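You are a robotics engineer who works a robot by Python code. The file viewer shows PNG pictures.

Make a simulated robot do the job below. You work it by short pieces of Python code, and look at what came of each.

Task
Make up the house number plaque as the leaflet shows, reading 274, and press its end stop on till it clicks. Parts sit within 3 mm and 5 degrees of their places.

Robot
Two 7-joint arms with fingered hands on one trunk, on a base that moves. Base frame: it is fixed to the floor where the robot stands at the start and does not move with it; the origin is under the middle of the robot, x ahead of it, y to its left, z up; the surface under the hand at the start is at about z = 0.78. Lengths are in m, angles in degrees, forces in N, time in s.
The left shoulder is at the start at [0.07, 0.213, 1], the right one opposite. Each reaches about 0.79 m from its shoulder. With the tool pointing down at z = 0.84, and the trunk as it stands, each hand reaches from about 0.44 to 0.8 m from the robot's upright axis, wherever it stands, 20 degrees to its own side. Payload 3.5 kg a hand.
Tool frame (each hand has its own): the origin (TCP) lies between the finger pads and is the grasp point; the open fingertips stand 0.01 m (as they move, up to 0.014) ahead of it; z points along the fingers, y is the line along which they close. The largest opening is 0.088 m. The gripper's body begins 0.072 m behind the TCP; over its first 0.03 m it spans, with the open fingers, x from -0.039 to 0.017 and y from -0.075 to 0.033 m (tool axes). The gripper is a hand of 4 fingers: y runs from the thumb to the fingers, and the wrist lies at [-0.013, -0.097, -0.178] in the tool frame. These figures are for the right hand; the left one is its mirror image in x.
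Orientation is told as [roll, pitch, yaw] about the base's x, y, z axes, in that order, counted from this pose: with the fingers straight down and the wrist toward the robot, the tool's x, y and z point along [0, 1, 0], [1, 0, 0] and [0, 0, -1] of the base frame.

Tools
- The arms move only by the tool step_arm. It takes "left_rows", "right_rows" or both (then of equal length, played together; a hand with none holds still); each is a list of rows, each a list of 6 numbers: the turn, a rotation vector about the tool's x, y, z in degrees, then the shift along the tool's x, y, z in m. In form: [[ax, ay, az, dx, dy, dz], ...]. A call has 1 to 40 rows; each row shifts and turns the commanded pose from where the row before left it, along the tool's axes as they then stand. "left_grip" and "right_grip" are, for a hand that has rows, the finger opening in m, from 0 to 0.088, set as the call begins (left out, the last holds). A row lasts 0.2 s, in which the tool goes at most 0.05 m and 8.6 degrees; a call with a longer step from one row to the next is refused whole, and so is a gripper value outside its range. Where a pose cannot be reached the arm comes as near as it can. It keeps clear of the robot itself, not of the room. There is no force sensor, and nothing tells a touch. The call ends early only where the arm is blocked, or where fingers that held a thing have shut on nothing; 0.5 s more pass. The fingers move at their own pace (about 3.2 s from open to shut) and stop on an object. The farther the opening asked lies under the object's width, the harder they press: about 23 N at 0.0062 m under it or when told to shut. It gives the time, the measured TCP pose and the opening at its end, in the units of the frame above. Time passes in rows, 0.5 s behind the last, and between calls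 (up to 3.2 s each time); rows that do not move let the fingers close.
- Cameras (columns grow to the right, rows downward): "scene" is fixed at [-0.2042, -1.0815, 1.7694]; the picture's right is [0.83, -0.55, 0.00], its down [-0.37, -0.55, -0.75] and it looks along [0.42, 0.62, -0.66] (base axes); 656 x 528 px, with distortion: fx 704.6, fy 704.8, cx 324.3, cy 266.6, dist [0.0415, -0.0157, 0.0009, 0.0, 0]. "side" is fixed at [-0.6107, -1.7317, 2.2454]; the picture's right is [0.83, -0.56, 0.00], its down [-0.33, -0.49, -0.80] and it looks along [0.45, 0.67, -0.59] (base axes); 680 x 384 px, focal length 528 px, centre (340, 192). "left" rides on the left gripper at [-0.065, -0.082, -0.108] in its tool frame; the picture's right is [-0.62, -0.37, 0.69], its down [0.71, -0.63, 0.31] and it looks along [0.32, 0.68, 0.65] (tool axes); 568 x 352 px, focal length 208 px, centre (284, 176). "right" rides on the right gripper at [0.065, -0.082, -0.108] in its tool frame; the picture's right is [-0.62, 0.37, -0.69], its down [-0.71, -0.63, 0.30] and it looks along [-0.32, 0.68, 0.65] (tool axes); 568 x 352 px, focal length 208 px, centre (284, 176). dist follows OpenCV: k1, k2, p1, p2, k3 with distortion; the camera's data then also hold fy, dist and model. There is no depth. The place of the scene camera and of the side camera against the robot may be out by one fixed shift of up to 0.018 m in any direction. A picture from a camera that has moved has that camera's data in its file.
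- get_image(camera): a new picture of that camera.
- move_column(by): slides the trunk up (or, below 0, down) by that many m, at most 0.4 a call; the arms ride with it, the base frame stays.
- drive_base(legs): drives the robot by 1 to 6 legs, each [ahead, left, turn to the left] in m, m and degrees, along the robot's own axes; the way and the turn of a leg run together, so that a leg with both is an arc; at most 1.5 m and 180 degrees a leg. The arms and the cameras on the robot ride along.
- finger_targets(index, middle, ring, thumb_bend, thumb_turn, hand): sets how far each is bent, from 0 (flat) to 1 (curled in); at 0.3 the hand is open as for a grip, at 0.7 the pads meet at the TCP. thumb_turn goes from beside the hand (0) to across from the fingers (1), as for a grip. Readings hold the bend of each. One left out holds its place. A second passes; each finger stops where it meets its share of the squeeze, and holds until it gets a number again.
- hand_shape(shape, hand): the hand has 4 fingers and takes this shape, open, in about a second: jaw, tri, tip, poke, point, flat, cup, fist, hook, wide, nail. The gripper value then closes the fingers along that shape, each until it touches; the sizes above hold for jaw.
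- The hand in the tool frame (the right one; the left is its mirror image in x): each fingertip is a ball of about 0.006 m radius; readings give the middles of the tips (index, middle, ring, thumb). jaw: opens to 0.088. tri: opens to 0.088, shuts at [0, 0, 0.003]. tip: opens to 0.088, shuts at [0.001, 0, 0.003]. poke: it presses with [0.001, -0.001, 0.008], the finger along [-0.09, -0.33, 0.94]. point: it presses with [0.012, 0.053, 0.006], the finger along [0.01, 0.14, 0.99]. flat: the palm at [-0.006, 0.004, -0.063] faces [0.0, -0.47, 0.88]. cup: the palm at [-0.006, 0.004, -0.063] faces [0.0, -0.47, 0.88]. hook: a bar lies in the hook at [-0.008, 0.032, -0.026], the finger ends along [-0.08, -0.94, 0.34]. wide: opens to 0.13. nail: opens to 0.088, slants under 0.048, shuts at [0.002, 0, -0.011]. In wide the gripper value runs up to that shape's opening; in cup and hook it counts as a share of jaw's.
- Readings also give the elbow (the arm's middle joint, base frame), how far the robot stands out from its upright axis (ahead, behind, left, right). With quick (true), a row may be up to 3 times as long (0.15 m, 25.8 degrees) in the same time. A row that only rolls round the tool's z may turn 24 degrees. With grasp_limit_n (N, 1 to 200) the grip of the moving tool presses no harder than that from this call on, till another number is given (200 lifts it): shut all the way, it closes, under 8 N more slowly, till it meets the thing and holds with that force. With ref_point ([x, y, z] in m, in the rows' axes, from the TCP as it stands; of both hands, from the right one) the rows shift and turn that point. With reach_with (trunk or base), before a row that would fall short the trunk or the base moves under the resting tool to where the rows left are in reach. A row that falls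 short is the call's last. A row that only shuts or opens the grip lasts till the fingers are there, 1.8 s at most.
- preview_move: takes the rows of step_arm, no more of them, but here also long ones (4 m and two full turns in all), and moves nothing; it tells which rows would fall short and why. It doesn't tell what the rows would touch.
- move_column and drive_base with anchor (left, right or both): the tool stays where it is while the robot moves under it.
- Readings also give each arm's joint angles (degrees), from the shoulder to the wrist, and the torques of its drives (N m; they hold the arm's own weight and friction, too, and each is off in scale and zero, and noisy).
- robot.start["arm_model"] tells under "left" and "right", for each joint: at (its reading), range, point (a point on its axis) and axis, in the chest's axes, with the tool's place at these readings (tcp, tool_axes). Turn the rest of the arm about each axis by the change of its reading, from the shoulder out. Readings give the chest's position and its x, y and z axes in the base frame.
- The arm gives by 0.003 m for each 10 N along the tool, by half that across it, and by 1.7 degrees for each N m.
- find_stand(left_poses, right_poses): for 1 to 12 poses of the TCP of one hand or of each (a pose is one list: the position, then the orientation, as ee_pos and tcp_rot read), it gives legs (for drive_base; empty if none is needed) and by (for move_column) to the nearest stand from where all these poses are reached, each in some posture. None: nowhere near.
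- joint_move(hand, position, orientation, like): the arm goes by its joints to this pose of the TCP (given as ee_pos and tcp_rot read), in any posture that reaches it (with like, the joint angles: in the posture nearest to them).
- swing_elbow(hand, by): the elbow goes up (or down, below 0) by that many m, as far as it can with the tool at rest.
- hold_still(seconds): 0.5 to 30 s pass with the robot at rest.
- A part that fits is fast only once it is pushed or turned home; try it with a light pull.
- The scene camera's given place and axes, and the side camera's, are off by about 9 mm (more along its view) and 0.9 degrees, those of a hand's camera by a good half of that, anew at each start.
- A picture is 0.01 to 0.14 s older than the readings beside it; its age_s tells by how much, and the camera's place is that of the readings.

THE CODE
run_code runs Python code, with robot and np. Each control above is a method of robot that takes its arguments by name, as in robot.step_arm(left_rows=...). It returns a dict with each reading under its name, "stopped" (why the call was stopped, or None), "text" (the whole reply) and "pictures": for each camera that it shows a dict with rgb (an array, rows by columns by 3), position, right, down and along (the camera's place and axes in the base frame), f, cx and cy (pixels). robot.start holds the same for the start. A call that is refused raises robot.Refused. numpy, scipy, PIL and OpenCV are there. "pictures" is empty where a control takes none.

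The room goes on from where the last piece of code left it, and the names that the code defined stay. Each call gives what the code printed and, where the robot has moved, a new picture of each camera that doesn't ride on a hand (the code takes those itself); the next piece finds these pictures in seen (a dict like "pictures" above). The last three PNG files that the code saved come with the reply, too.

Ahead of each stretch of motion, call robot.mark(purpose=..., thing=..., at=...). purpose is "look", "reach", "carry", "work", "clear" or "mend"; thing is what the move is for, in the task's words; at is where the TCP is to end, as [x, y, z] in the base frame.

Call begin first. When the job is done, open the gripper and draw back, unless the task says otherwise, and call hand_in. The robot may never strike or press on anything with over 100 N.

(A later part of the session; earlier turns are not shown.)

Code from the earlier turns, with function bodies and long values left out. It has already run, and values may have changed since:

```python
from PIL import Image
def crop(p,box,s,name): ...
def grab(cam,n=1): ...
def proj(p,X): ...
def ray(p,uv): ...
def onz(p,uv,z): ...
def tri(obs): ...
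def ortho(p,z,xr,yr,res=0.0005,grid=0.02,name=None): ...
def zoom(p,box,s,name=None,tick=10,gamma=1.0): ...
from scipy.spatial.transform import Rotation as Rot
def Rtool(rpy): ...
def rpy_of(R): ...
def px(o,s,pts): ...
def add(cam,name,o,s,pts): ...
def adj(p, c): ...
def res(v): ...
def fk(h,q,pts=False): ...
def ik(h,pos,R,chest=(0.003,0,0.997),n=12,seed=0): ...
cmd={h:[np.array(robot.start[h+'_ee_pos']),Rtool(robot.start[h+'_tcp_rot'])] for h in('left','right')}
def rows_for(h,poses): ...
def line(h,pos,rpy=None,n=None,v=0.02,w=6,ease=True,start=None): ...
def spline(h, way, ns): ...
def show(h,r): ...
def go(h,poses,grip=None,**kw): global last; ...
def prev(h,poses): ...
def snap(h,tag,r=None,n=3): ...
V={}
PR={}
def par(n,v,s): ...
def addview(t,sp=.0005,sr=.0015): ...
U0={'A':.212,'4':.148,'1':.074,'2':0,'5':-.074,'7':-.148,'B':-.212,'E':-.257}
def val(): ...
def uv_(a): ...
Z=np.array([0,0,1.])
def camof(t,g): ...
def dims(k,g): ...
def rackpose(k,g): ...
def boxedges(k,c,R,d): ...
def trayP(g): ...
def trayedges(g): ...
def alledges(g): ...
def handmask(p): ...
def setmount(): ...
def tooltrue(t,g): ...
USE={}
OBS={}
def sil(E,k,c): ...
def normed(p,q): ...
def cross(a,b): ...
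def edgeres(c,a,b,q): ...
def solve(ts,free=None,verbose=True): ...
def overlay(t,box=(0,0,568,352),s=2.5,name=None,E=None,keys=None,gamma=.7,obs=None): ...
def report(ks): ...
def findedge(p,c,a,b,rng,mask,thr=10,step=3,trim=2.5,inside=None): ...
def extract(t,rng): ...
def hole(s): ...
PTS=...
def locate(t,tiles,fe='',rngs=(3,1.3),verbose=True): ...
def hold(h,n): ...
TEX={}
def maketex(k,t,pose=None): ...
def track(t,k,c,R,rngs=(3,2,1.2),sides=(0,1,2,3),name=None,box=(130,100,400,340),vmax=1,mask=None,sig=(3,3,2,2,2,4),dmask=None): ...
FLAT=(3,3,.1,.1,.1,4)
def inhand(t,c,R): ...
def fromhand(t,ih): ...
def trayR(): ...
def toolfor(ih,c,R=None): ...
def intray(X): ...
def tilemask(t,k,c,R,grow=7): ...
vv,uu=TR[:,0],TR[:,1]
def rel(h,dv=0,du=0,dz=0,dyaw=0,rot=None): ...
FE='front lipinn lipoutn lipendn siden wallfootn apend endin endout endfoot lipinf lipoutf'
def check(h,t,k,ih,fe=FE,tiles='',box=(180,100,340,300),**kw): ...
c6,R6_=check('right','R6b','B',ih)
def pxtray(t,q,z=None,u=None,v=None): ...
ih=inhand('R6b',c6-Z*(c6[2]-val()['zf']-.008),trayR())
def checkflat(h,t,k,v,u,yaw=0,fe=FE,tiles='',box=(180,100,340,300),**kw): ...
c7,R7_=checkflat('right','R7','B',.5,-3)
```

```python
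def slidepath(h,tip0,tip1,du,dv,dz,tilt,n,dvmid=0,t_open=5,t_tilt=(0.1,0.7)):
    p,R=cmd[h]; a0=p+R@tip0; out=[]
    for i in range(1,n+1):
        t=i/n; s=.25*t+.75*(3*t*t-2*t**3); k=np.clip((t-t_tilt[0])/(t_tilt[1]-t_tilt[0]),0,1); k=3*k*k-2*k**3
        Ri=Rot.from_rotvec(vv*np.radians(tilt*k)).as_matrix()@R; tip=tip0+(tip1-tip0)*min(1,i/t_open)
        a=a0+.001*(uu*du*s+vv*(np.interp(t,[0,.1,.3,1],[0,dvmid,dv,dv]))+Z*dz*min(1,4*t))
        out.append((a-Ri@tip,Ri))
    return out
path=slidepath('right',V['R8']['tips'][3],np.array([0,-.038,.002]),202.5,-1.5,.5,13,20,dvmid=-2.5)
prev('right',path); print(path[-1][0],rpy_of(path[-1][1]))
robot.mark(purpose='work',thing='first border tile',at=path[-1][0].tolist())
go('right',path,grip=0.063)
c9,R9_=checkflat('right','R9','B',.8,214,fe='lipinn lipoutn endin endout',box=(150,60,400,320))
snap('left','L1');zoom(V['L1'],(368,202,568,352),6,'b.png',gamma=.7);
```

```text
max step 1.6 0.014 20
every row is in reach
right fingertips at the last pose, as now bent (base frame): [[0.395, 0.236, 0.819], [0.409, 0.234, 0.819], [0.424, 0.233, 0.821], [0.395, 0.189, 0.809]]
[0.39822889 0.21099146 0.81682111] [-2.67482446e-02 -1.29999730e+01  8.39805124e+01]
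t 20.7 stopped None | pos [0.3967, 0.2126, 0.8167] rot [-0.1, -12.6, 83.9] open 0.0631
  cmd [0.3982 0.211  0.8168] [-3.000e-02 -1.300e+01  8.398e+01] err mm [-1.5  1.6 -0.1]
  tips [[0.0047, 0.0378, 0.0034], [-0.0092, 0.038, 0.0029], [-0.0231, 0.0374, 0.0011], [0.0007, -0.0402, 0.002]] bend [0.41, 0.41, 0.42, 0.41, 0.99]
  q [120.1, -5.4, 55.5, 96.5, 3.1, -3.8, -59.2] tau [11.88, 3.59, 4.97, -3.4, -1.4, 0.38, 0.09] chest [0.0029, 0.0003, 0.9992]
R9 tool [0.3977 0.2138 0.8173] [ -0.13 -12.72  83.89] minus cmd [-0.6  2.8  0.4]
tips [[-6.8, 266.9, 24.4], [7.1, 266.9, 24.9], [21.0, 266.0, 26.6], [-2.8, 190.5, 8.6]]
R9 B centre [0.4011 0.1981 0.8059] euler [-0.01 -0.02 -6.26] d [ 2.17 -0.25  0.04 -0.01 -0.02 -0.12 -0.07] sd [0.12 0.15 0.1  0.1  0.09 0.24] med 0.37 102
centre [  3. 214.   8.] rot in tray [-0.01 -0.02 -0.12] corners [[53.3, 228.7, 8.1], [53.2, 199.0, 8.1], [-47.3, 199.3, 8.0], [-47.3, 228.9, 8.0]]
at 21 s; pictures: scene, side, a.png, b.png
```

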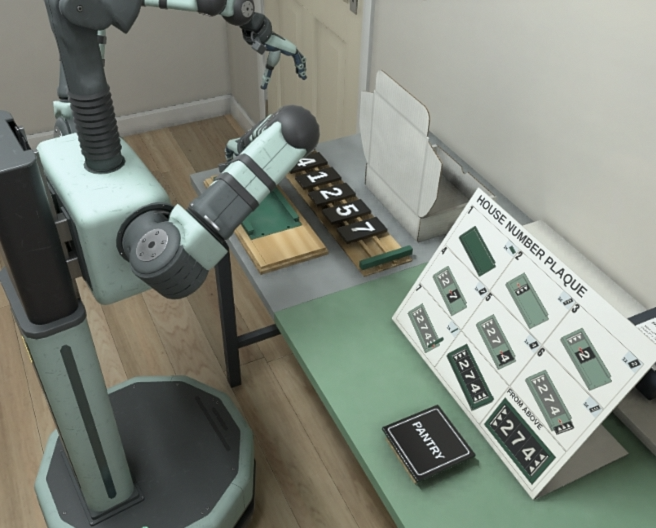

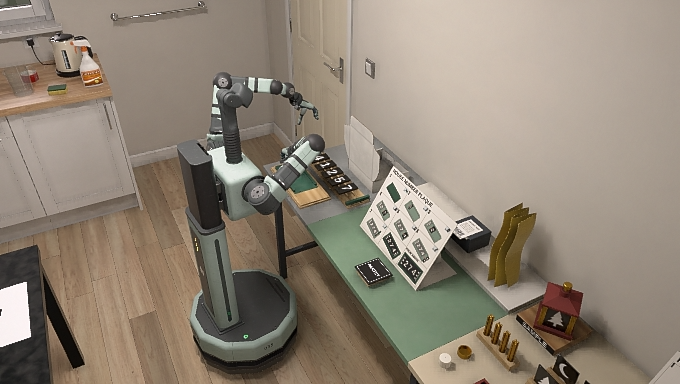

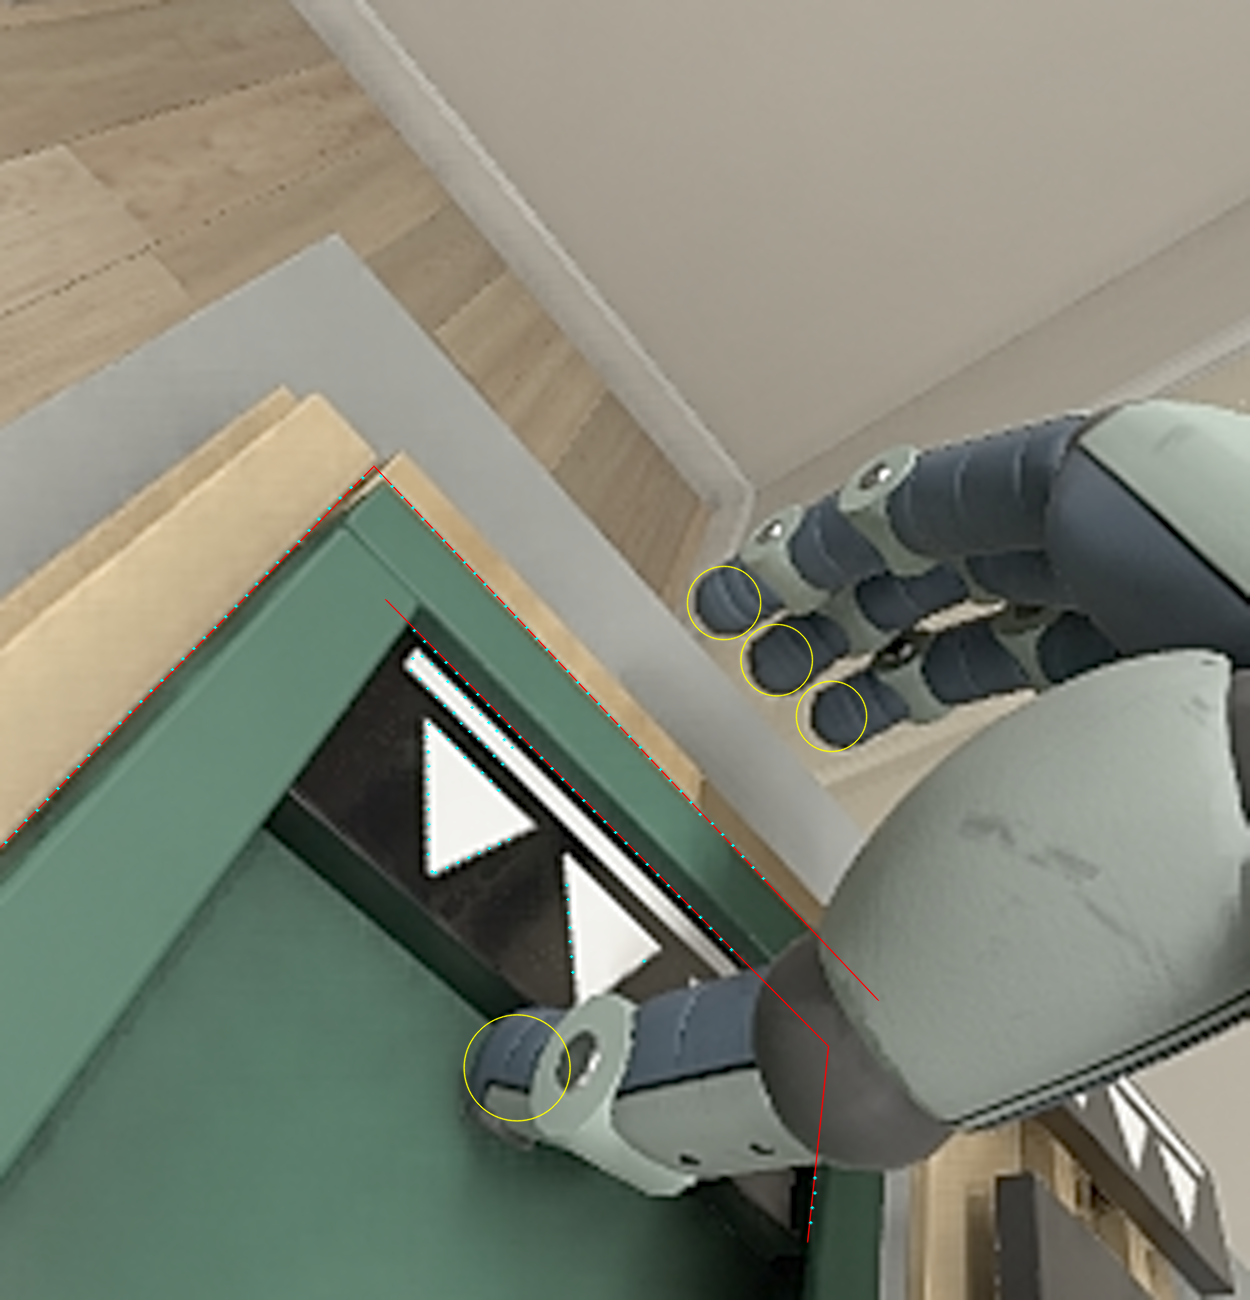

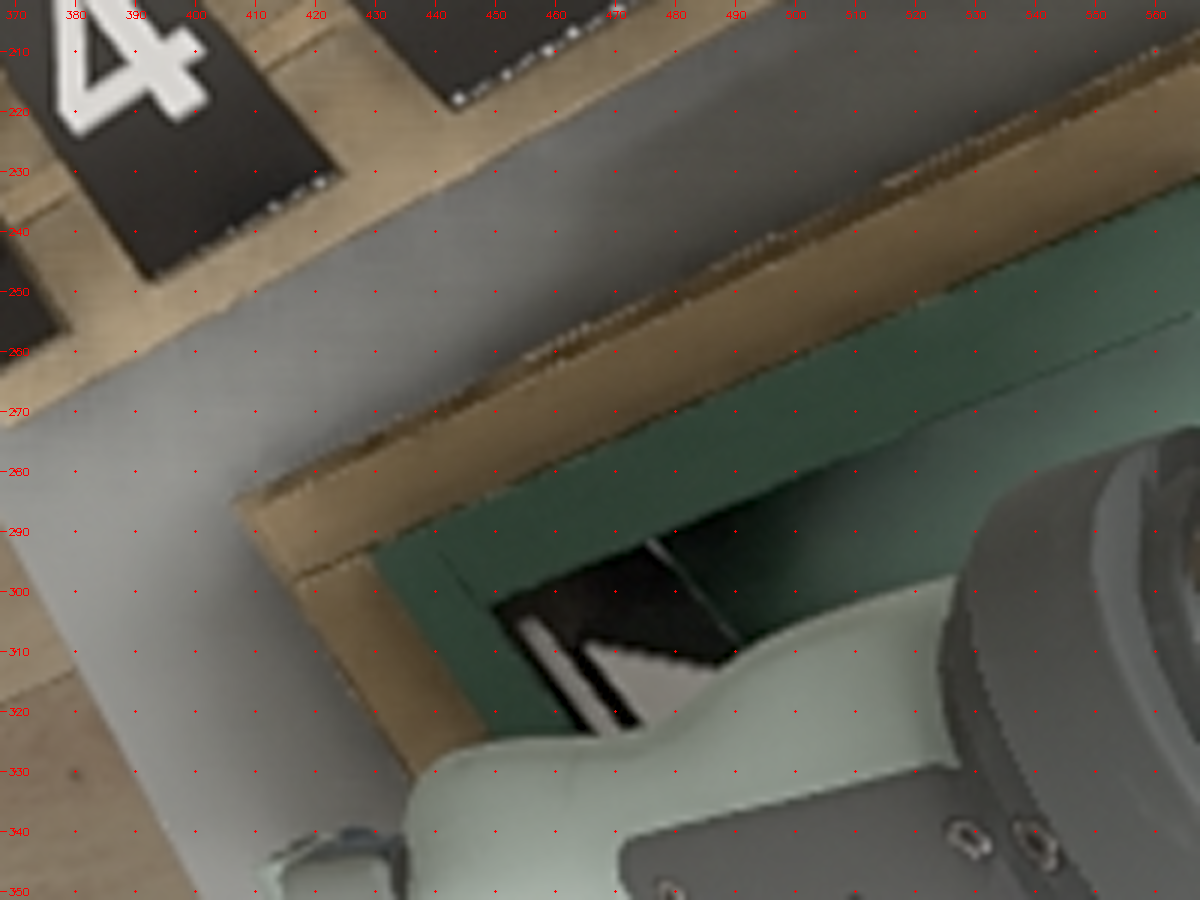

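```python
par('JO',.0605,.002);par('FM2',.017,.002)
def trayedges(g):
    T=trayP(g); E={}; H_,O,I,W_,M,L_,M2=g['FH'],g['FO'],g['FI'],g['FW'],g['FM'],g['FL'],g['FM2']; Li=L_-g['FE']
    def e(n,a,b): E[('F',n)]=(T(*a),T(*b),None)
    e('front',(0,-O),(0,O))
    for s,n in((1,'f'),(-1,'n')):
        e('lipin'+n,(M2,s*I,H_),(Li,s*I,H_)); e('lipout'+n,(M2,s*O,H_),(L_,s*O,H_)); e('lipend'+n,(M2,s*I,H_),(M2,s*O,H_)); e('side'+n,(0,s*g['JO']),(M,s*g['JO']))
        e('wallfoot'+n,(M,s*W_,0),(M,s*O,0)); e('outfoot'+n,(M,s*g['JO'],0),(L_-.01,s*g['JO'],0))
        e('apside'+n,(-g['AL'],s*g['AO']),(L_,s*g['AO']))
    e('endin',(Li,-I,H_),(Li,I,H_)); e('endout',(L_,-O,H_),(L_,O,H_)); e('endfoot',(Li,-I+.005,0),(Li,I-.005,0)); e('apend',(-g['AL'],-g['AO']),(-g['AL'],g['AO']))
    return E
def fp(t,n,i,q,s=.35): PTS.append((t,lambda g,E:E[('F',n)][i],np.array(q,float),s))
for t,sd_,pts in [('R8','n',[(241.9,166.6),(226.6,149.9),(226.9,166.5),(217.4,156.5)]),('R5','n',[(263.3,148.3),(251.5,133.3),(250.4,149.2),(242,140)]),('R7','n',[(257,154),(244.2,138.8),(242.6,154.7),(234.1,145.5)]),('R1','f',[(121.2,109.3),(134.7,113.7),(124.4,115.5),(133.2,118.6)]),('R2','f',[(248.9,48.9),(257.5,59.1),(245.9,60.5),(251.1,67.1)])]:
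    fp(t,'lipend'+sd_,0,pts[0]);fp(t,'lipend'+sd_,1,pts[1]);fp(t,'wallfoot'+sd_,0,pts[2]);fp(t,'wallfoot'+sd_,1,pts[3])
fp('R9','endin',0,px((150,60),5,[(421,603)])[0]);fp('R9','endout',0,px((150,60),5,[(391,485)])[0],.6)
fp('R5','apend',0,px((60,40),1300/340,[(42,791)])[0],.6);fp('R2','apend',1,(203.5,116),.6)
fp('L0','endin',1,px((320,40),4,[(515,1054)])[0],.6);fp('L0','endout',1,(429,293.8),.6)
FE='front lipinn outfootn lipendn siden wallfootn apend endin endout lipinf lipoutf apsiden'
USE['R5']=('',FE+' endfoot');USE['R7']=('',FE+' endfoot');USE['R8']=('',FE+' endfoot');USE['R9']=('','lipinn outfootn endin endout apsiden');USE['R2']=('57BE','front lipinf lipendf apend wallfootf');USE['R1']=('41257BE','front lipinf lipoutf lipendf sidef apend wallfootf')
V['R9']['extramask']=np.zeros((352,568),np.uint8)
TS=['R0','R1','R2','R3','R5','R7','R8','R9','L0','S0']
for t in('R5','R7','R8','R9'): OBS[t]={}
for t in('R1','R2'): extract(t,1.5)
solve(TS)
for rng in(1.5,1.1):
    for t in TS: extract(t,rng)
    solve(TS)
report([k for k in PR if '_' not in k and k[-1] not in 'va' and k[:2]!='sc']+['ra','fa'])
for t in TS[:-1]:
    p0,R=tooltrue(t,val()); print(t,'true-cmd',np.round((p0-V[t]['cmd'][0])*1000,1),'true-read',np.round((p0-V[t]['tcp'])*1000,1),np.round(rpy_of(R),2))
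locate('R4','57E','front apend'); maketex('B','R3')
for t in('R2','R4'): track(t,'B',*rackpose('B',val()))
for t,u in(('R7',-3),('R8',12),('R9',214)):
    c,Rk=track(t,'B',trayP(val())(u*.001,.0005,.008),trayR(),sides=(1,3) if t=='R9' else (0,1,2,3)); print(intray(c))
overlay('R9',(100,80,380,330),4.5,'a.png');overlay('R8',(40,50,380,330),4,'b.png');
```

```text
cost 193.9 2457
cost 261.9 3444
cost 228.6 3456
left0=-0.0050(0.0012), left1=0.0006(0.0014), left2=0.0037(0.0012), left3=-0.0042(0.0032), left4=-0.0046(0.0032), left5=0.0001(0.0026), right0=-0.0026(0.0004), right1=-0.0027(0.0005), right2=0.0048(0.0008), right3=-0.0054(0.0015), right4=-0.0089(0.0011), right5=-0.0025(0.0015), rx=0.5552(0.0007), ry=0.0436(0.0006), zt=0.8017(0.0008), TL=0.1007(0.0002), TW=0.0497(0.0001), BW=0.0297(0.0002), TH=0.0077(0.0002), Au=0.2108(0.0005), 4u=0.1479(0.0003), 1u=0.0737(0.0002), 2u=-0.0000(0.0000), 5u=-0.0734(0.0002), 7u=-0.1470(0.0002), Bu=-0.2087(0.0003), Eu=-0.2533(0.0004), ze=0.8085(0.0009), EL=0.1222(0.0005), EW=0.0145(0.0002), EH=0.0132(0.0008), fx=0.3759(0.0006), fy=-0.0142(0.0005), zf=0.7976(0.0008), FH=0.0124(0.0002), FO=0.0600(0.0001), FI=0.0466(0.0001), FW=0.0513(0.0002), FM=0.0165(0.0001), FL=0.2409(0.0005), FE=0.0119(0.0002), LT=0.0030(0.0020), AL=0.0886(0.0002), AO=0.0743(0.0002), HU=0.0080(0.0003), HV=0.0300(0.0002), JO=0.0612(0.0001), FM2=0.0160(0.0002), ra=-6.3286(0.1325), fa=-6.2275(0.0986)
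R0 true-cmd [-0.4  0.6  1.8] true-read [-0.4  0.6  1.8] [ 0.04 -0.    0.15]
R1 true-cmd [-0.2 -2.3  0.9] true-read [ 0.3 -0.6  0.1] [-0.2  -0.52 49.82]
R2 true-cmd [-1.1 -2.2  0. ] true-read [-0.8 -0.3  0.5] [-4.000e-02 -1.000e-02  8.338e+01]
R3 true-cmd [-0.7 -0.4  0.8] true-read [-1.1 -0.7 -1.6] [ 0.16 -0.16 84.14]
R5 true-cmd [-0.8  1.2  0.3] true-read [-0.5  0.4 -1.2] [ 0.18  0.14 85.83]
R7 true-cmd [-1.6  0.5  1.4] true-read [-1.4 -0.9  0.6] [-0.11  0.14 85.16]
R8 true-cmd [-0.4  1.7 -0.4] true-read [-0.2  1.5 -0.3] [-3.000e-02  3.100e-01  8.423e+01]
R9 true-cmd [-2.1  2.3  1.3] true-read [-0.6  0.7  1.4] [-8.000e-02 -1.267e+01  8.390e+01]
L0 true-cmd [-0.8  0.5  1.4] true-read [-0.8  0.5  1.4] [0.12 0.2  0.02]
R4 tool [ 0.5287 -0.1638  0.8019] [ 3.000e-01 -1.000e-02  8.412e+01] minus cmd [-0.5 -0.3 -0.1]
R2 B centre [ 0.5324 -0.1639  0.8013] euler [ 1.04  0.33 -6.34] d [ 0.3  -0.05 -0.43  1.04  0.33  0.13 -0.01] sd [0.22 0.26 0.47 0.75 0.58 0.37] med 0.22 180
R4 B centre [ 0.5317 -0.1644  0.8019] euler [-0.41  0.68 -8.66] d [-0.41 -0.58  0.19 -0.4   0.68 -2.19  0.06] sd [0.17 0.26 0.33 0.65 0.53 0.39] med 0.27 114
R7 B centre [ 0.3763 -0.0201  0.8078] euler [ 0.26  0.55 -5.72] d [ 0.17 -2.87  2.11  0.25  0.55  0.51  0.06] sd [0.16 0.19 0.27 0.63 0.37 0.3 ] med 0.16 151
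[ 1.  -5.8 10.1]
R8 B centre [ 0.3786 -0.0038  0.8066] euler [-0.37  0.57 -4.34] d [ 0.87 -1.54  0.94 -0.38  0.57  1.89  0.06] sd [0.17 0.19 0.28 0.63 0.38 0.3 ] med 0.21 156
[ 1.5 10.6  8.9]
R9 B centre [0.3991 0.1955 0.8086] euler [ 0.44  0.61 -5.96] d [-0.53 -3.01  2.91  0.44  0.61  0.27  0.04] sd [0.3  0.33 0.43 0.59 0.42 0.39] med 0.17 157
[  0.3 210.9  10.9]
at 21 s; pictures: a.png, b.png
```

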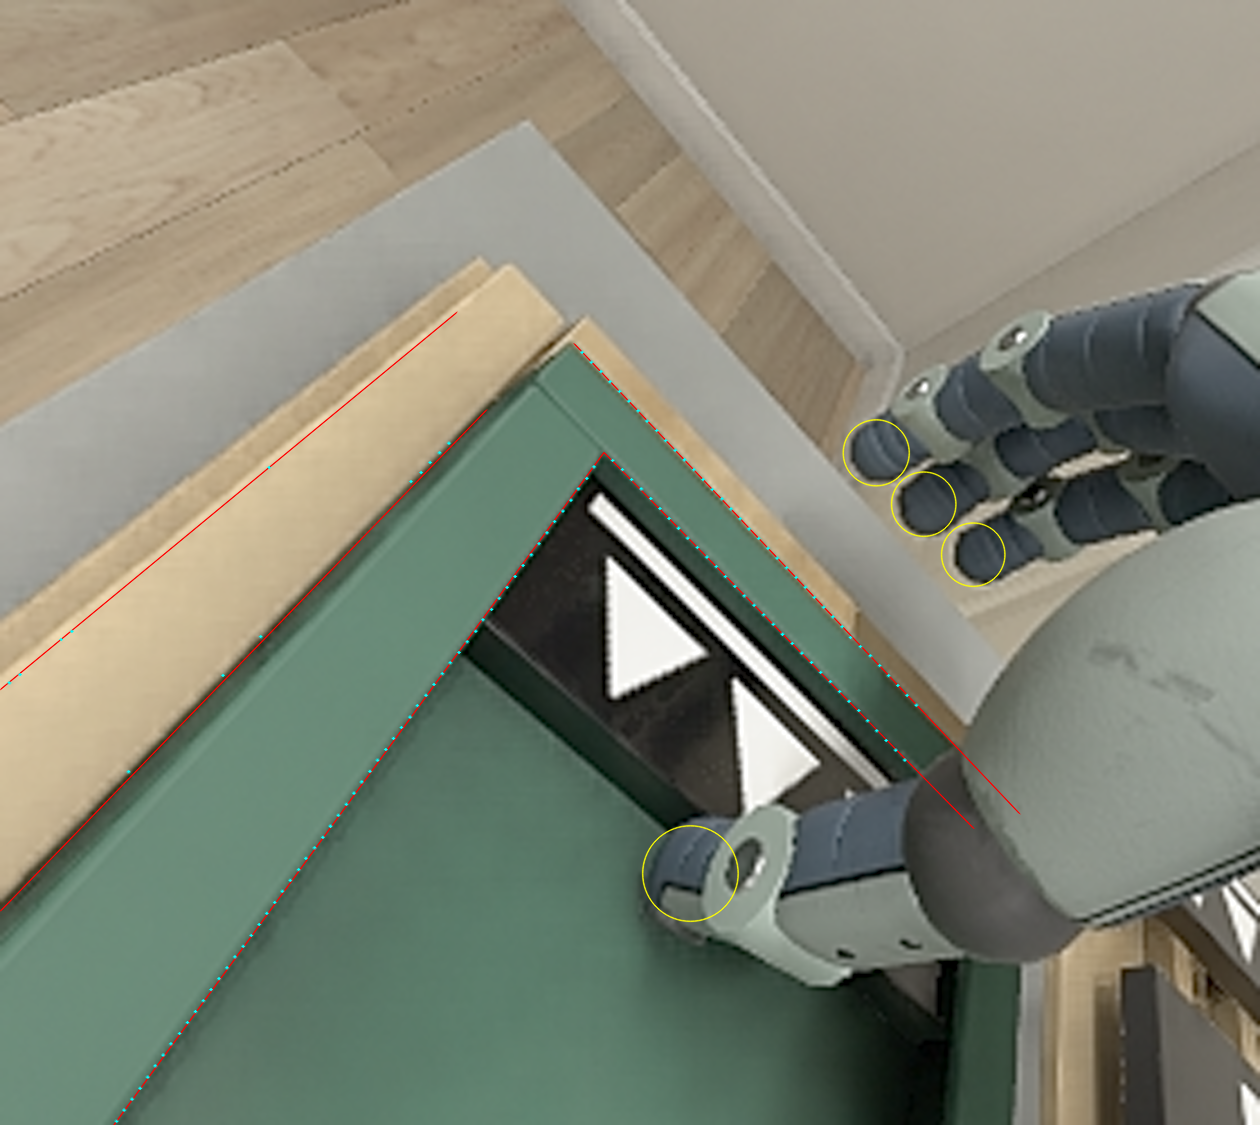

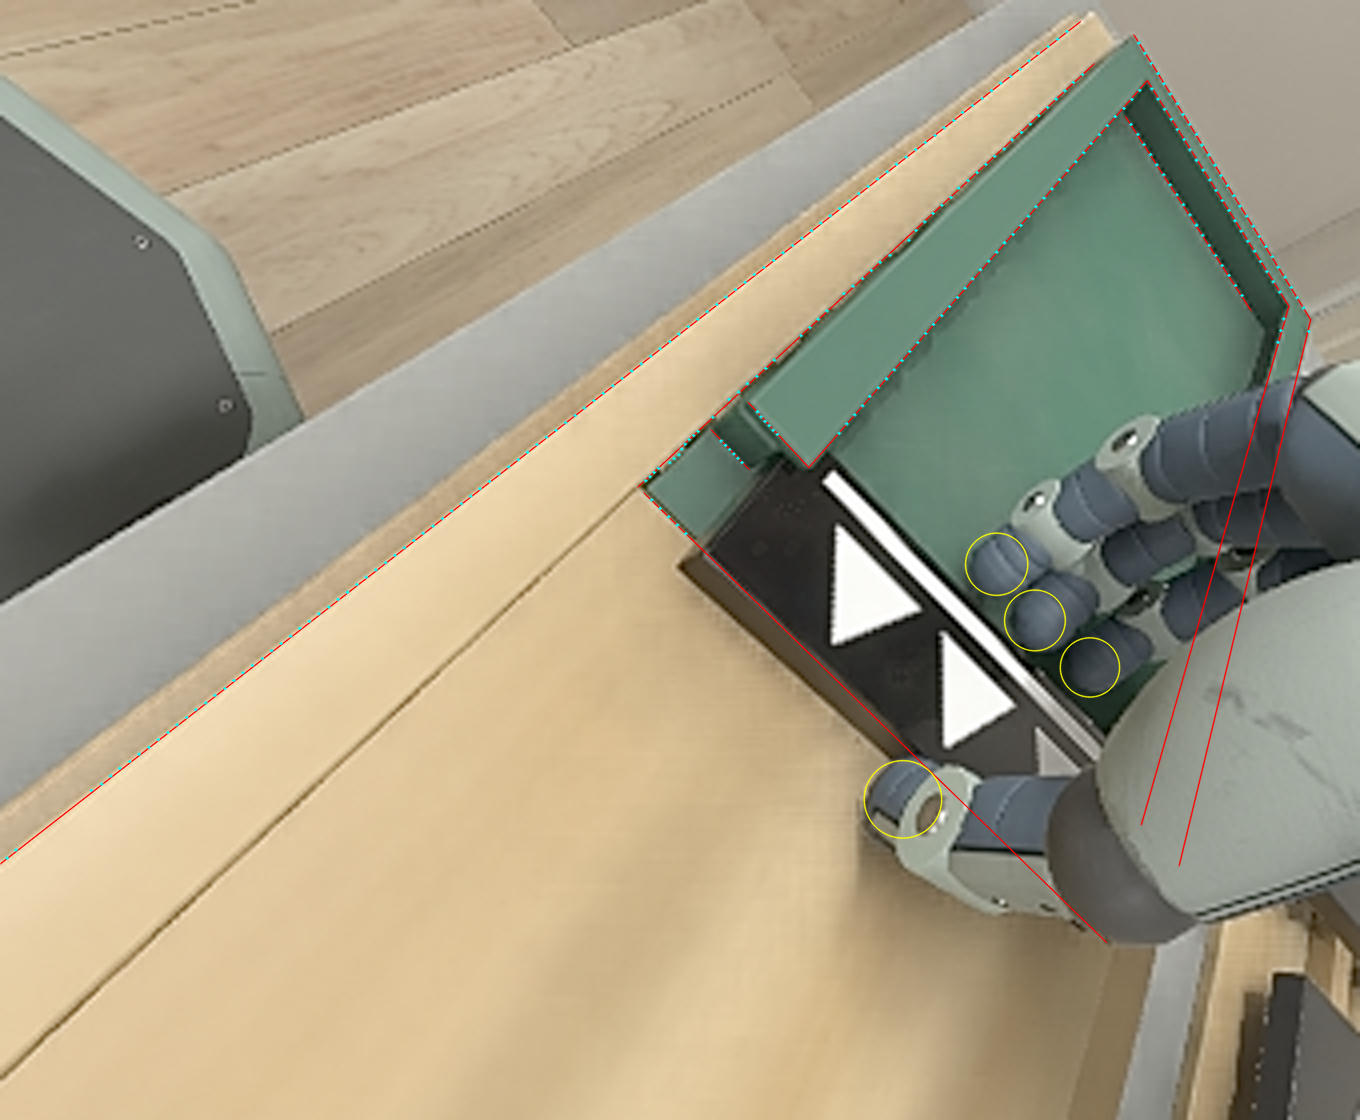

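```python
P_,N=TEX['B']; maketex('B','R1'); P1,N1=TEX['B']
import PIL.ImageDraw as ID
im=Image.new('RGB',(1100,400),'white'); d=ID.Draw(im)
for PP,col in((P_,'red'),(P1,'blue')):
    for q in PP: d.ellipse([550+q[0]*1e4-2,200-q[1]*1e4-2,550+q[0]*1e4+2,200-q[1]*1e4+2],fill=col)
for a in range(-50,51,10): d.line([550+a*10,0,550+a*10,400],fill='#ccc'); d.text((552+a*10,2),str(a),fill='black')
for a in range(-15,16,5): d.line([0,200-a*10,1100,200-a*10],fill='#ccc'); d.text((2,200-a*10),str(a),fill='black')
im.save('a.png'); overlay('R7',(40,50,380,330),4,'b.png');
```

```text
at 21 s; pictures: a.png, b.png
```

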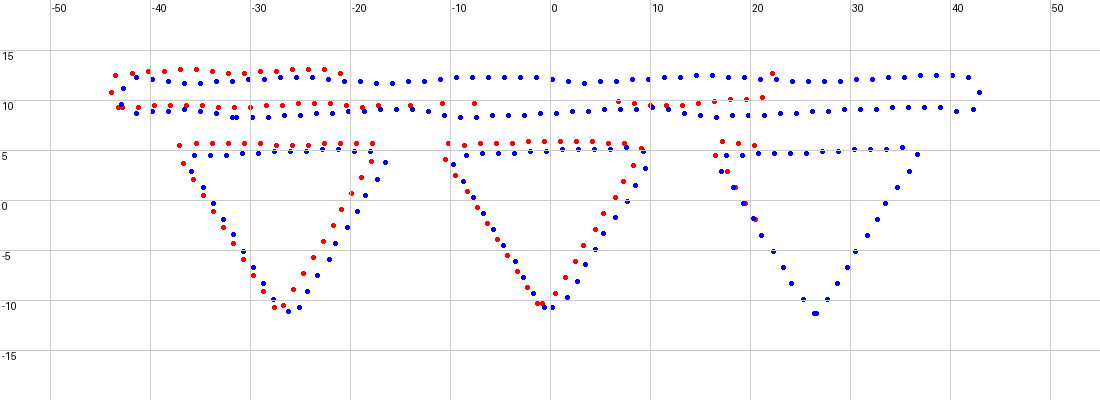

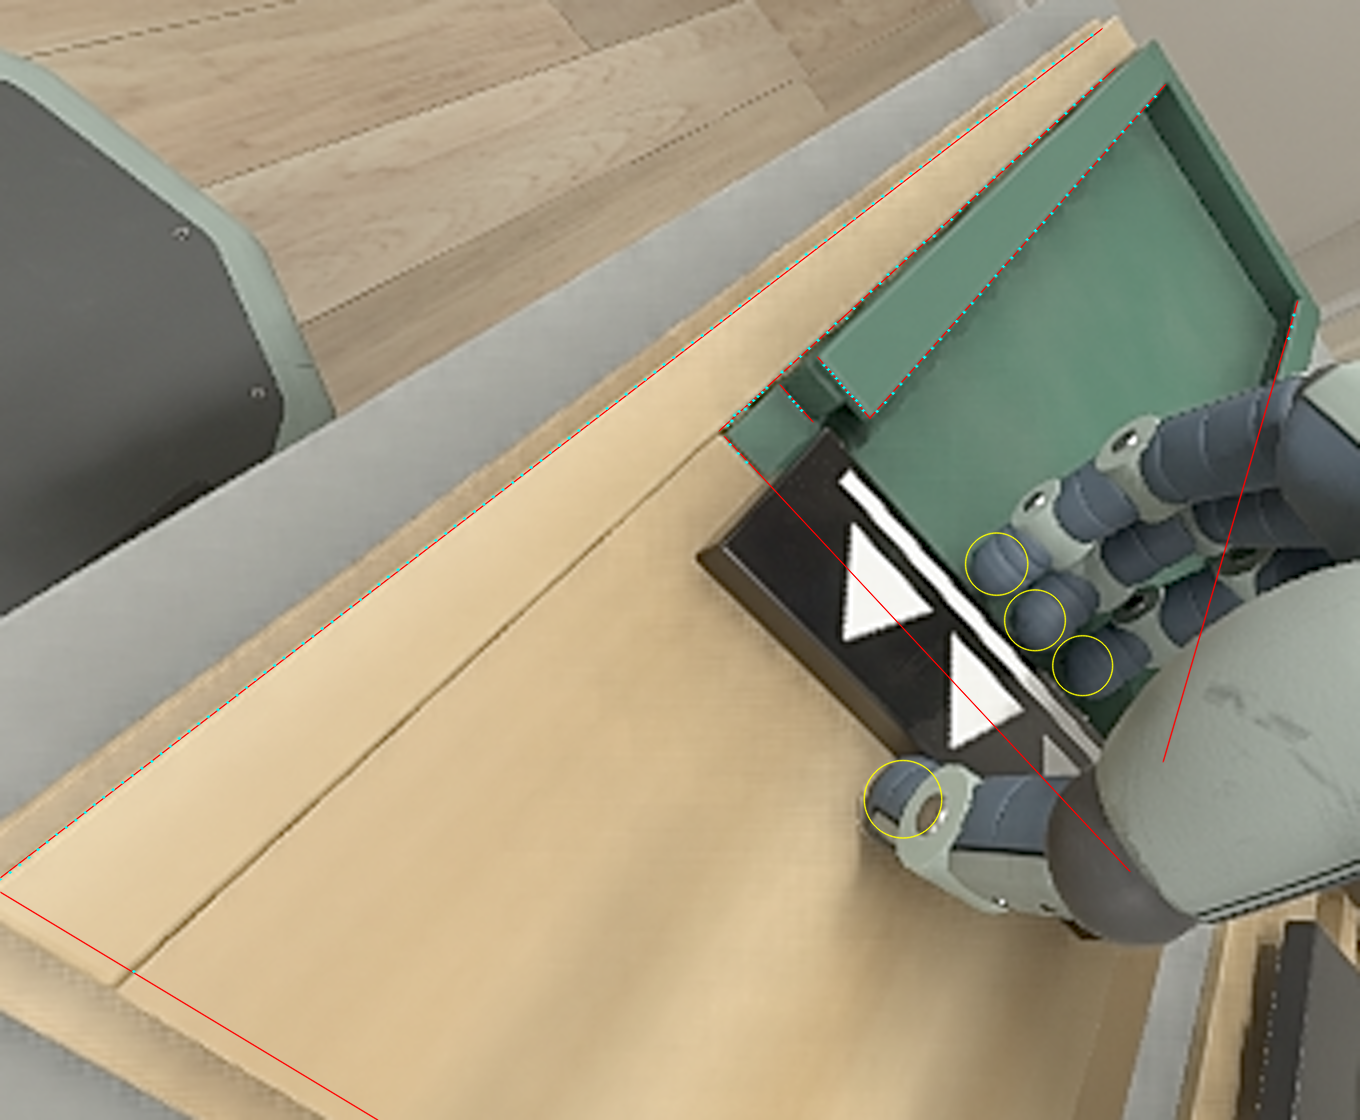

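```python
for n,v in dict(Pa=.043,Pb0=.009,Pb1=.0122,Pp=.0265,Pw=.0106,Pt0=.0052,Pt1=-.0118).items(): par(n,v,.001)
def patedges(k,c,R,g):
    E={}; X=lambda a,b:c+R[:,0]*a+R[:,1]*b
    E[(k,'p',0)]=(X(-g['Pa'],g['Pb0']),X(g['Pa'],g['Pb0']),None); E[(k,'p',1)]=(X(-g['Pa'],g['Pb1']),X(g['Pa'],g['Pb1']),None)
    for j in(-1,0,1):
        a=j*g['Pp']; A,B,C=X(a-g['Pw'],g['Pt0']),X(a+g['Pw'],g['Pt0']),X(a,g['Pt1'])
        for i,(p,q) in enumerate(((A,B),(B,C),(C,A))): E[(k,'p',5+3*j+i)]=(p,q,None)
    return E
FLOOR={}
def floorpose(n,g):
    u,v=uv_(g['fa']+g[n+'a']); return trayP(g)(g[n+'u'],g[n+'v'],g['TH']),np.stack([v,u,Z],1)
def alledges(g):
    E=trayedges(g)
    for k in U0: E.update(boxedges(k,*rackpose(k,g),dims(k,g)))
    for k in 'AB': E.update(patedges(k,*rackpose(k,g),g))
    for n in FLOOR.values(): E.update(patedges(n,*floorpose(n,g),g))
    return E
for t,u,v,a in(('R7',-.004,.0018,.5),('R8',.0113,.002,1.9),('R9',.2135,.001,0)):
    n='Q'+t; FLOOR[t]=n; par(n+'u',u,.003);par(n+'v',v,.003);par(n+'a',a,2)
PR['TH'][1:]=[.008,.0002]
def extract(t,rng):
    g=val(); E=alledges(g); c=camof(t,g); p=V[t]; m0=m=handmask(p); tiles,fe=USE[t]; ks=[('F',n) for n in fe.split()]
    if 'extramask' in p: m=m|p['extramask']
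    near=lambda e,d:np.linalg.norm(E[e][0]-c['position'])<d
    for k in tiles:
        ks+=[e for e in sil(E,k,c) if not(k in 'AB' and e[2]==3 and not near(e,.33)) and not(k!='E' and e[1:]==('b',2))]
        if k in 'AB' and p['hand']!='scene': ks+=[(k,'p',i) for i in range(0 if near((k,'p',0),.25) else 2,11)]
    if t in FLOOR: ks+=[(FLOOR[t],'p',i) for i in range(11)]
    ins=lambda k: None if k[0] in 'EF' or k[1]=='p' else rackpose(k[0],g)[0]-Z*.004
    OBS[t]={k:q for k in ks for q in [findedge(p,c,*E[k][:2],min(rng,2) if k[1]=='p' else rng,m0 if k[1]=='p' else m,inside=ins(k),thr=35 if k[1]=='p' else 8)] if len(q)}
locate('R7','','front lipinn outfootn lipendn wallfootn apend endin endout endfoot apsiden',rngs=(4,2,1.2))
fp('R7','apend',0,px((40,50),4,[(-22,897)])[0],2)
locate('R9','','lipinn outfootn endin endout apsiden',rngs=(3,2,1.2))
for rng in(1.8,1.1):
    for t in TS: extract(t,rng)
    solve(TS)
report([k for k in PR if '_' not in k and (k[-1] not in 'va' or k[0] in 'QPfr') and k[:2]!='sc'])
for t in TS[:-1]:
    p0,R=tooltrue(t,val()); print(t,'true-cmd',np.round((p0-V[t]['cmd'][0])*1000,1),'true-read',np.round((p0-V[t]['tcp'])*1000,1),np.round(rpy_of(R),2),np.round([PR[f'{t}_{i}'][0]*1000 for i in range(6)],1))
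overlay('R9',(100,80,380,330),4.5,'a.png');overlay('R7',(40,50,380,330),4,'b.png');overlay('R3',(130,30,400,340),4,'c.png');
```

```text
R7 tool [ 0.3728 -0.0183  0.8086] [ 0.09  0.29 85.1 ] minus cmd [-1.5  0.3  1. ]
R9 tool [0.3968 0.214  0.8162] [-4.000e-02 -1.274e+01  8.395e+01] minus cmd [-1.4  3.1 -0.6]
cost 249.9 4301
cost 212.8 4258
left0=-0.0047(0.0012), left1=0.0010(0.0014), left2=0.0037(0.0012), left3=-0.0053(0.0033), left4=-0.0015(0.0031), left5=-0.0034(0.0027), right0=-0.0027(0.0004), right1=-0.0017(0.0005), right2=0.0048(0.0008), right3=-0.0014(0.0015), right4=-0.0084(0.0011), right5=-0.0033(0.0014), rx=0.5542(0.0007), ry=0.0428(0.0006), ra=-6.1185(0.1321), zt=0.8029(0.0008), TL=0.1001(0.0004), TW=0.0493(0.0001), BW=0.0293(0.0001), TH=0.0081(0.0001), Au=0.2098(0.0004), 4u=0.1473(0.0003), 1u=0.0735(0.0002), 2u=-0.0000(0.0000), 5u=-0.0733(0.0002), 7u=-0.1467(0.0002), Bu=-0.2082(0.0003), Eu=-0.2526(0.0004), ze=0.8089(0.0009), EL=0.1216(0.0004), EW=0.0144(0.0002), EH=0.0134(0.0007), fx=0.3758(0.0006), fy=-0.0155(0.0005), fa=-6.0475(0.0978), zf=0.7989(0.0008), FH=0.0123(0.0001), FO=0.0597(0.0002), FI=0.0464(0.0001), FW=0.0511(0.0002), FM=0.0163(0.0001), FL=0.2403(0.0005), FE=0.0117(0.0002), LT=0.0030(0.0020), AL=0.0883(0.0002), AO=0.0739(0.0002), HU=0.0079(0.0003), HV=0.0299(0.0002), JO=0.0609(0.0001), FM2=0.0158(0.0002), Pa=0.0430(0.0010), Pb0=0.0090(0.0001), Pb1=0.0125(0.0001), Pp=0.0264(0.0001), Pw=0.0103(0.0001), Pt0=0.0051(0.0001), Pt1=-0.0117(0.0001), QR7u=-0.0039(0.0002), QR7v=0.0006(0.0002), QR7a=0.1746(0.1934), QR8u=0.0114(0.0002), QR8v=0.0010(0.0002), QR8a=1.6816(0.1749), QR9u=0.2141(0.0005), QR9v=0.0005(0.0002), QR9a=0.0685(0.2253)
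R0 true-cmd [-0.4  0.6  1.9] true-read [-0.4  0.6  1.9] [-0.03  0.03  0.29] [ 0.4  0.1 -0.1  2.9 -0.5 -4.6]
R1 true-cmd [-0.5 -2.4  0.6] true-read [-0.  -0.7 -0.2] [-0.2  -0.48 49.78] [-0.5  0.  -0.3  0.   2.3  0.5]
R2 true-cmd [-1.  -2.3  0.4] true-read [-0.7 -0.4  0.9] [-1.00e-02 -5.00e-02  8.34e+01] [-0.4 -0.2  0.  -1.9  0.6  2.3]
R3 true-cmd [-0.3 -0.4  1.1] true-read [-0.7 -0.7 -1.3] [ 0.1  -0.27 83.86] [ 0.6  1.1  0.3 -0.1  0.8  2.6]
R5 true-cmd [-0.8  0.3  1.2] true-read [-0.5 -0.4 -0.3] [ 0.19  0.21 85.83] [-0.2  0.1 -1.  -1.2 -1.9 -0.3]
R7 true-cmd [-1.4  0.8  0.8] true-read [-1.2 -0.6 -0. ] [-3.000e-02  2.300e-01  8.507e+01] [ 0.4 -1.   0.7 -0.8 -3.2  0.7]
R8 true-cmd [-0.5  1.1 -0. ] true-read [-0.2  0.9 -0. ] [-2.000e-02  2.800e-01  8.423e+01] [ 0.   1.3  0.5 -1.8 -0.4 -0. ]
R9 true-cmd [-2.1  3.5  0.1] true-read [-0.5  1.9  0.2] [-8.000e-02 -1.272e+01  8.402e+01] [ 0.1 -0.8  0.4  1.   0.  -0. ]
L0 true-cmd [-0.8  0.5  1.4] true-read [-0.8  0.5  1.4] [0.1  0.2  0.02] [-0.1  0.   0.1 -0.3 -0.1 -0.2]
at 21 s; pictures: a.png, b.png, c.png
```

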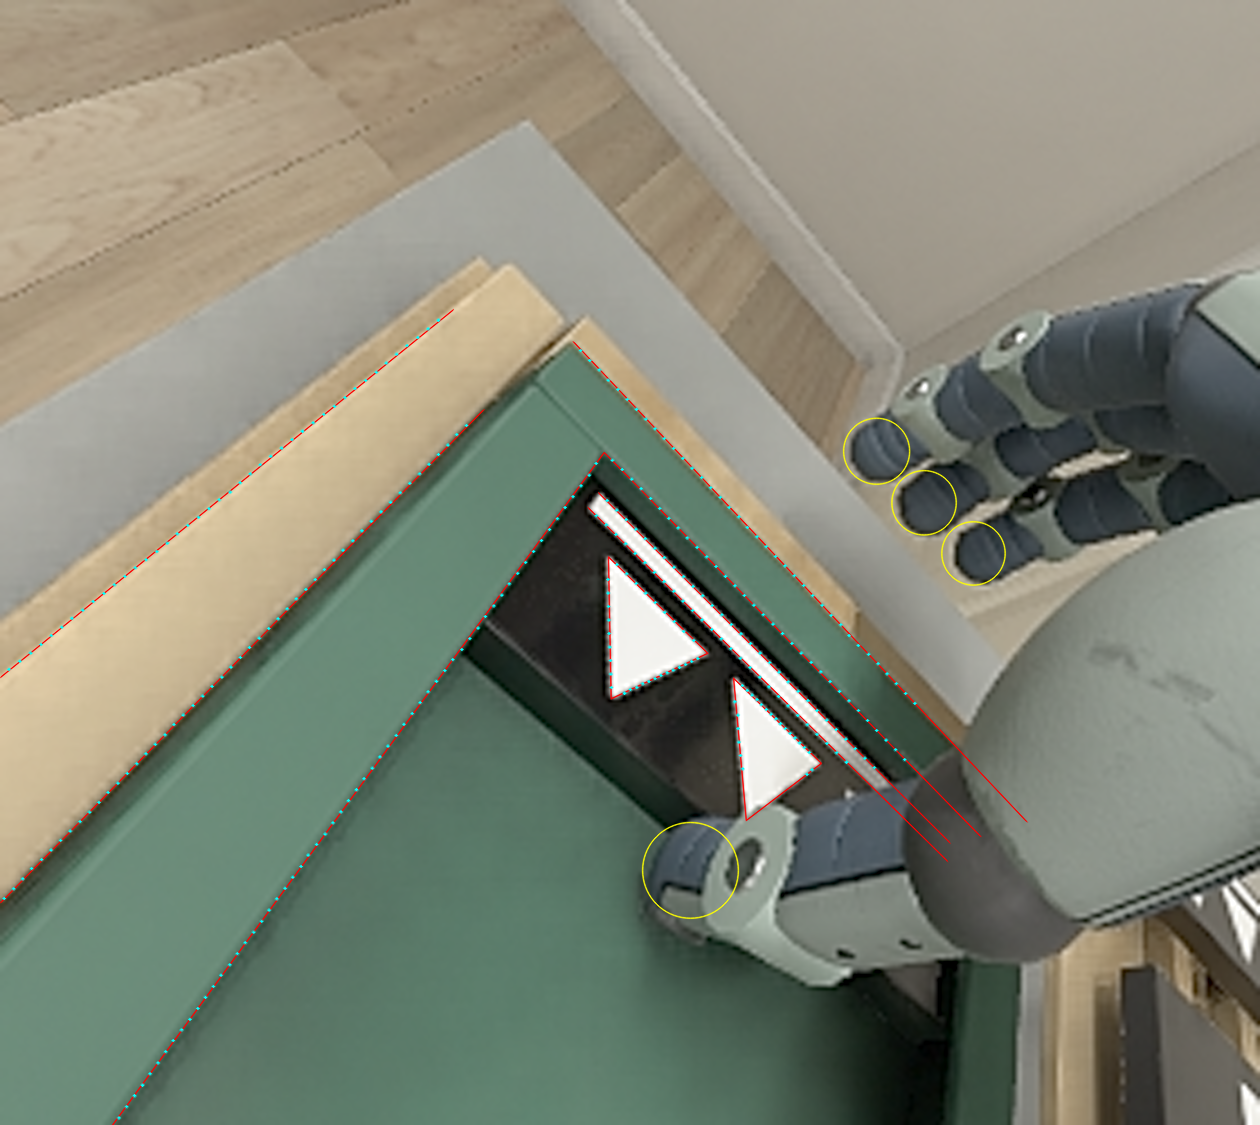

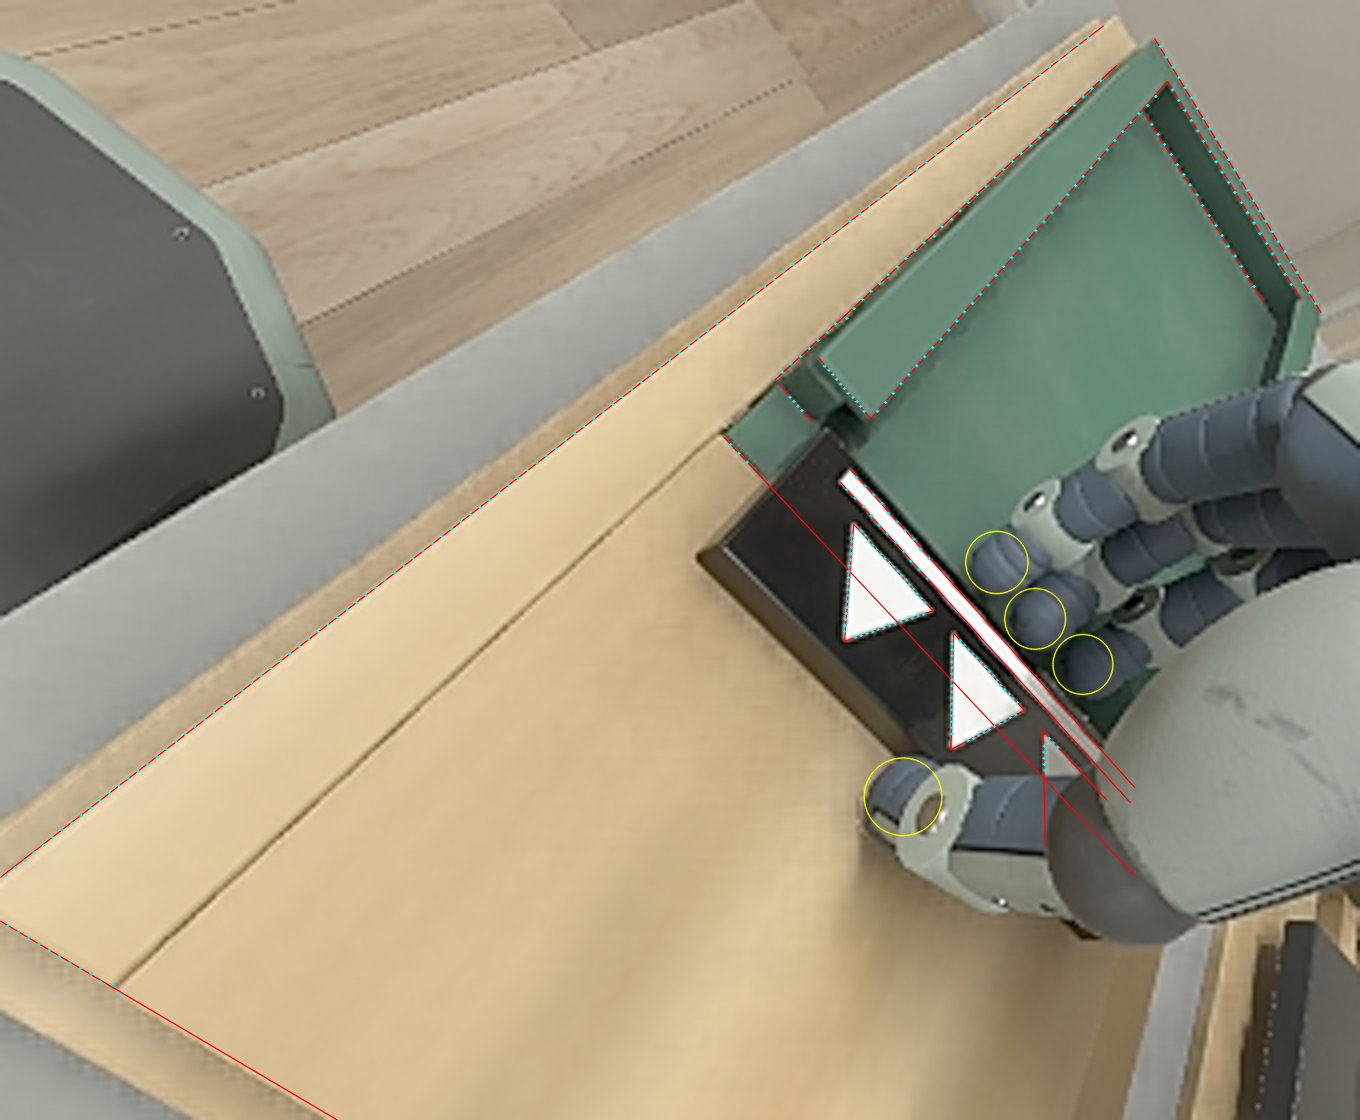

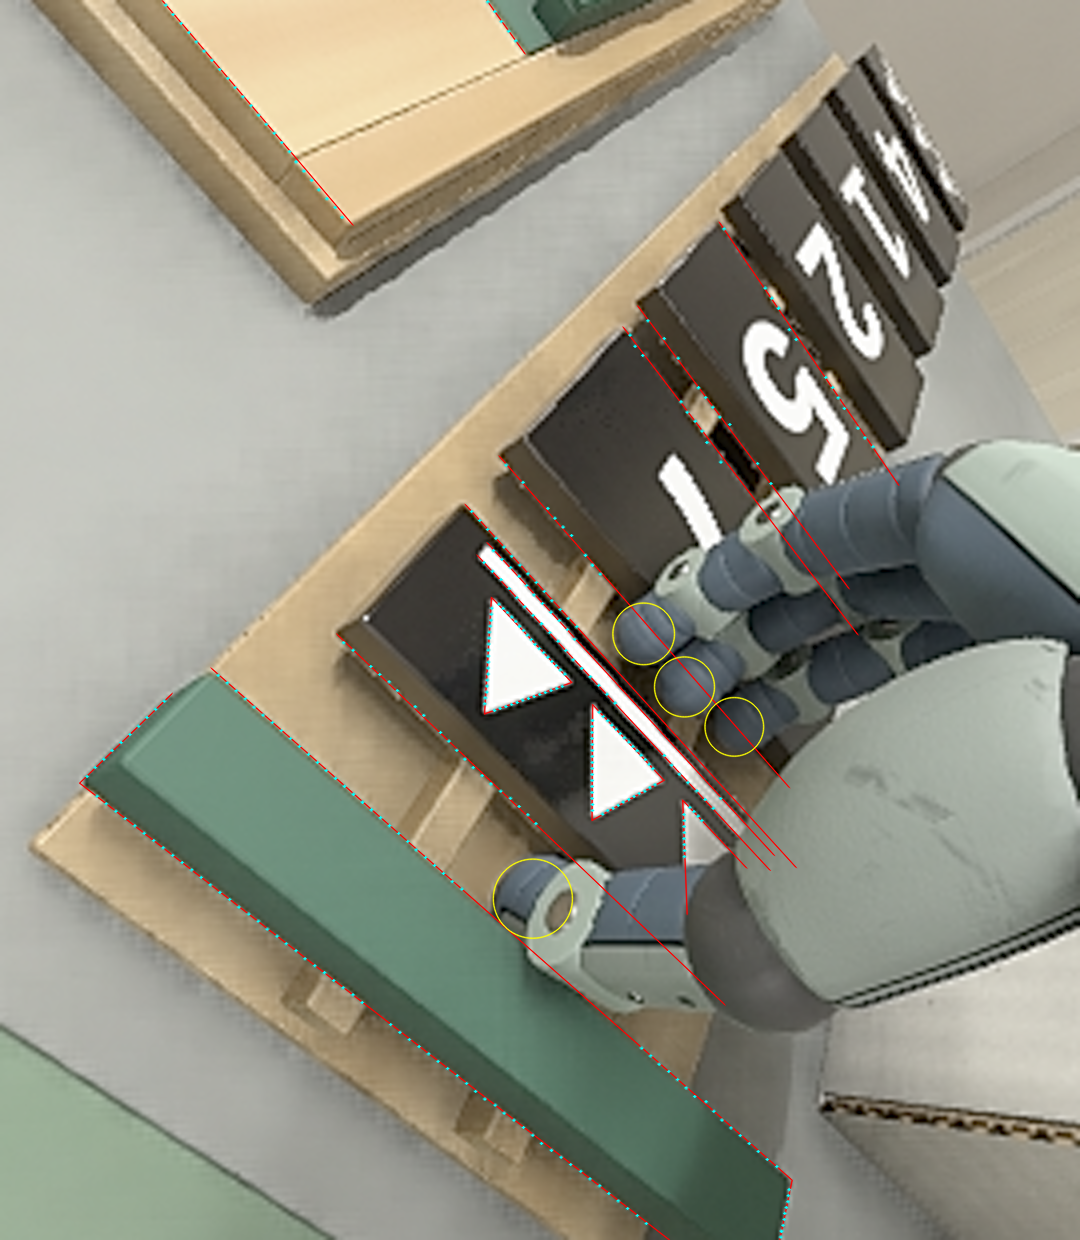

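```python
TR=trayR(); vv,uu=TR[:,0],TR[:,1]; Y=90+val()['ra']
def rebase(h,t):
    p0,R=tooltrue(t,val()); Rm=Rot.from_matrix([R,R,V[t]['Rt'],cmd[h][1]]).mean().as_matrix(); cmd[h]=[p0,Rm]
rebase('right','R9')
c,Rb=rackpose('2',val()); tgt=c-vv*.003+uu*.0004; tgt[2]=.8052
p_=cmd['right'][0]; a=p_-uu*.012+Z*.02+vv*.003; mid=(a+tgt)/2
robot.mark(purpose='reach',thing='tile 2',at=tgt.tolist())
path=spline('right',[[*a,0,-11,Y],[mid[0],mid[1],.856,0,-5,Y],[tgt[0]-.002,tgt[1]+.001,.828,0,0,Y],[*tgt,0,0,Y]],[3,5,6,4])
prev('right',path); go('right',path)
def atrack(h,t,k,tiles,fe='',box=(130,30,400,340)):
    snap(h,t); p0,R=locate(t,tiles,fe); c,Rb=rackpose(k,val())
    print('tool in tile frame',np.round((p0-c)@Rb*1000,1),'tips',np.round((p0+V[t]['tips']@R.T-c)@Rb*1000,1).tolist()); overlay(t,box,4,'a.png')
atrack('right','R10','2','1257','lipinf lipendf apsidef front')
```

```text
max step 1.4 0.028 18
every row is in reach
right fingertips at the last pose, as now bent (base frame): [[0.552, 0.079, 0.802], [0.566, 0.078, 0.802], [0.581, 0.075, 0.804], [0.549, 0.001, 0.803]]
t 24.8 stopped None | pos [0.5522, 0.0413, 0.8042] rot [0.3, 0.0, 84.0] open 0.0645
  cmd [0.5513 0.0435 0.8052] [ 0.    0.   83.88] err mm [ 0.9 -2.2 -1. ]
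  tips [[0.0047, 0.0378, 0.0034], [-0.0092, 0.038, 0.0029], [-0.0231, 0.0374, 0.0011], [-0.0003, -0.0386, 0.0032]] bend [0.41, 0.41, 0.42, 0.4, 0.99]
  q [117.1, 4.9, 40.0, 73.1, 2.7, -37.9, -73.3] tau [15.04, 1.07, 3.49, -4.51, -0.84, 0.02, 0.18] chest [0.0033, -0.0, 0.999]
R10 tool [0.5522 0.0419 0.8051] [ 0.24  0.13 84.04] minus cmd [ 0.9 -1.6 -0.1]
tool in tile frame [-1.9 -1.1  2.2] tips [[-6.7, 36.7, -1.3], [7.2, 36.9, -0.9], [21.1, 36.3, 0.9], [-1.6, -39.7, -1.0]]
at 25 s; pictures: scene, side, a.png
```

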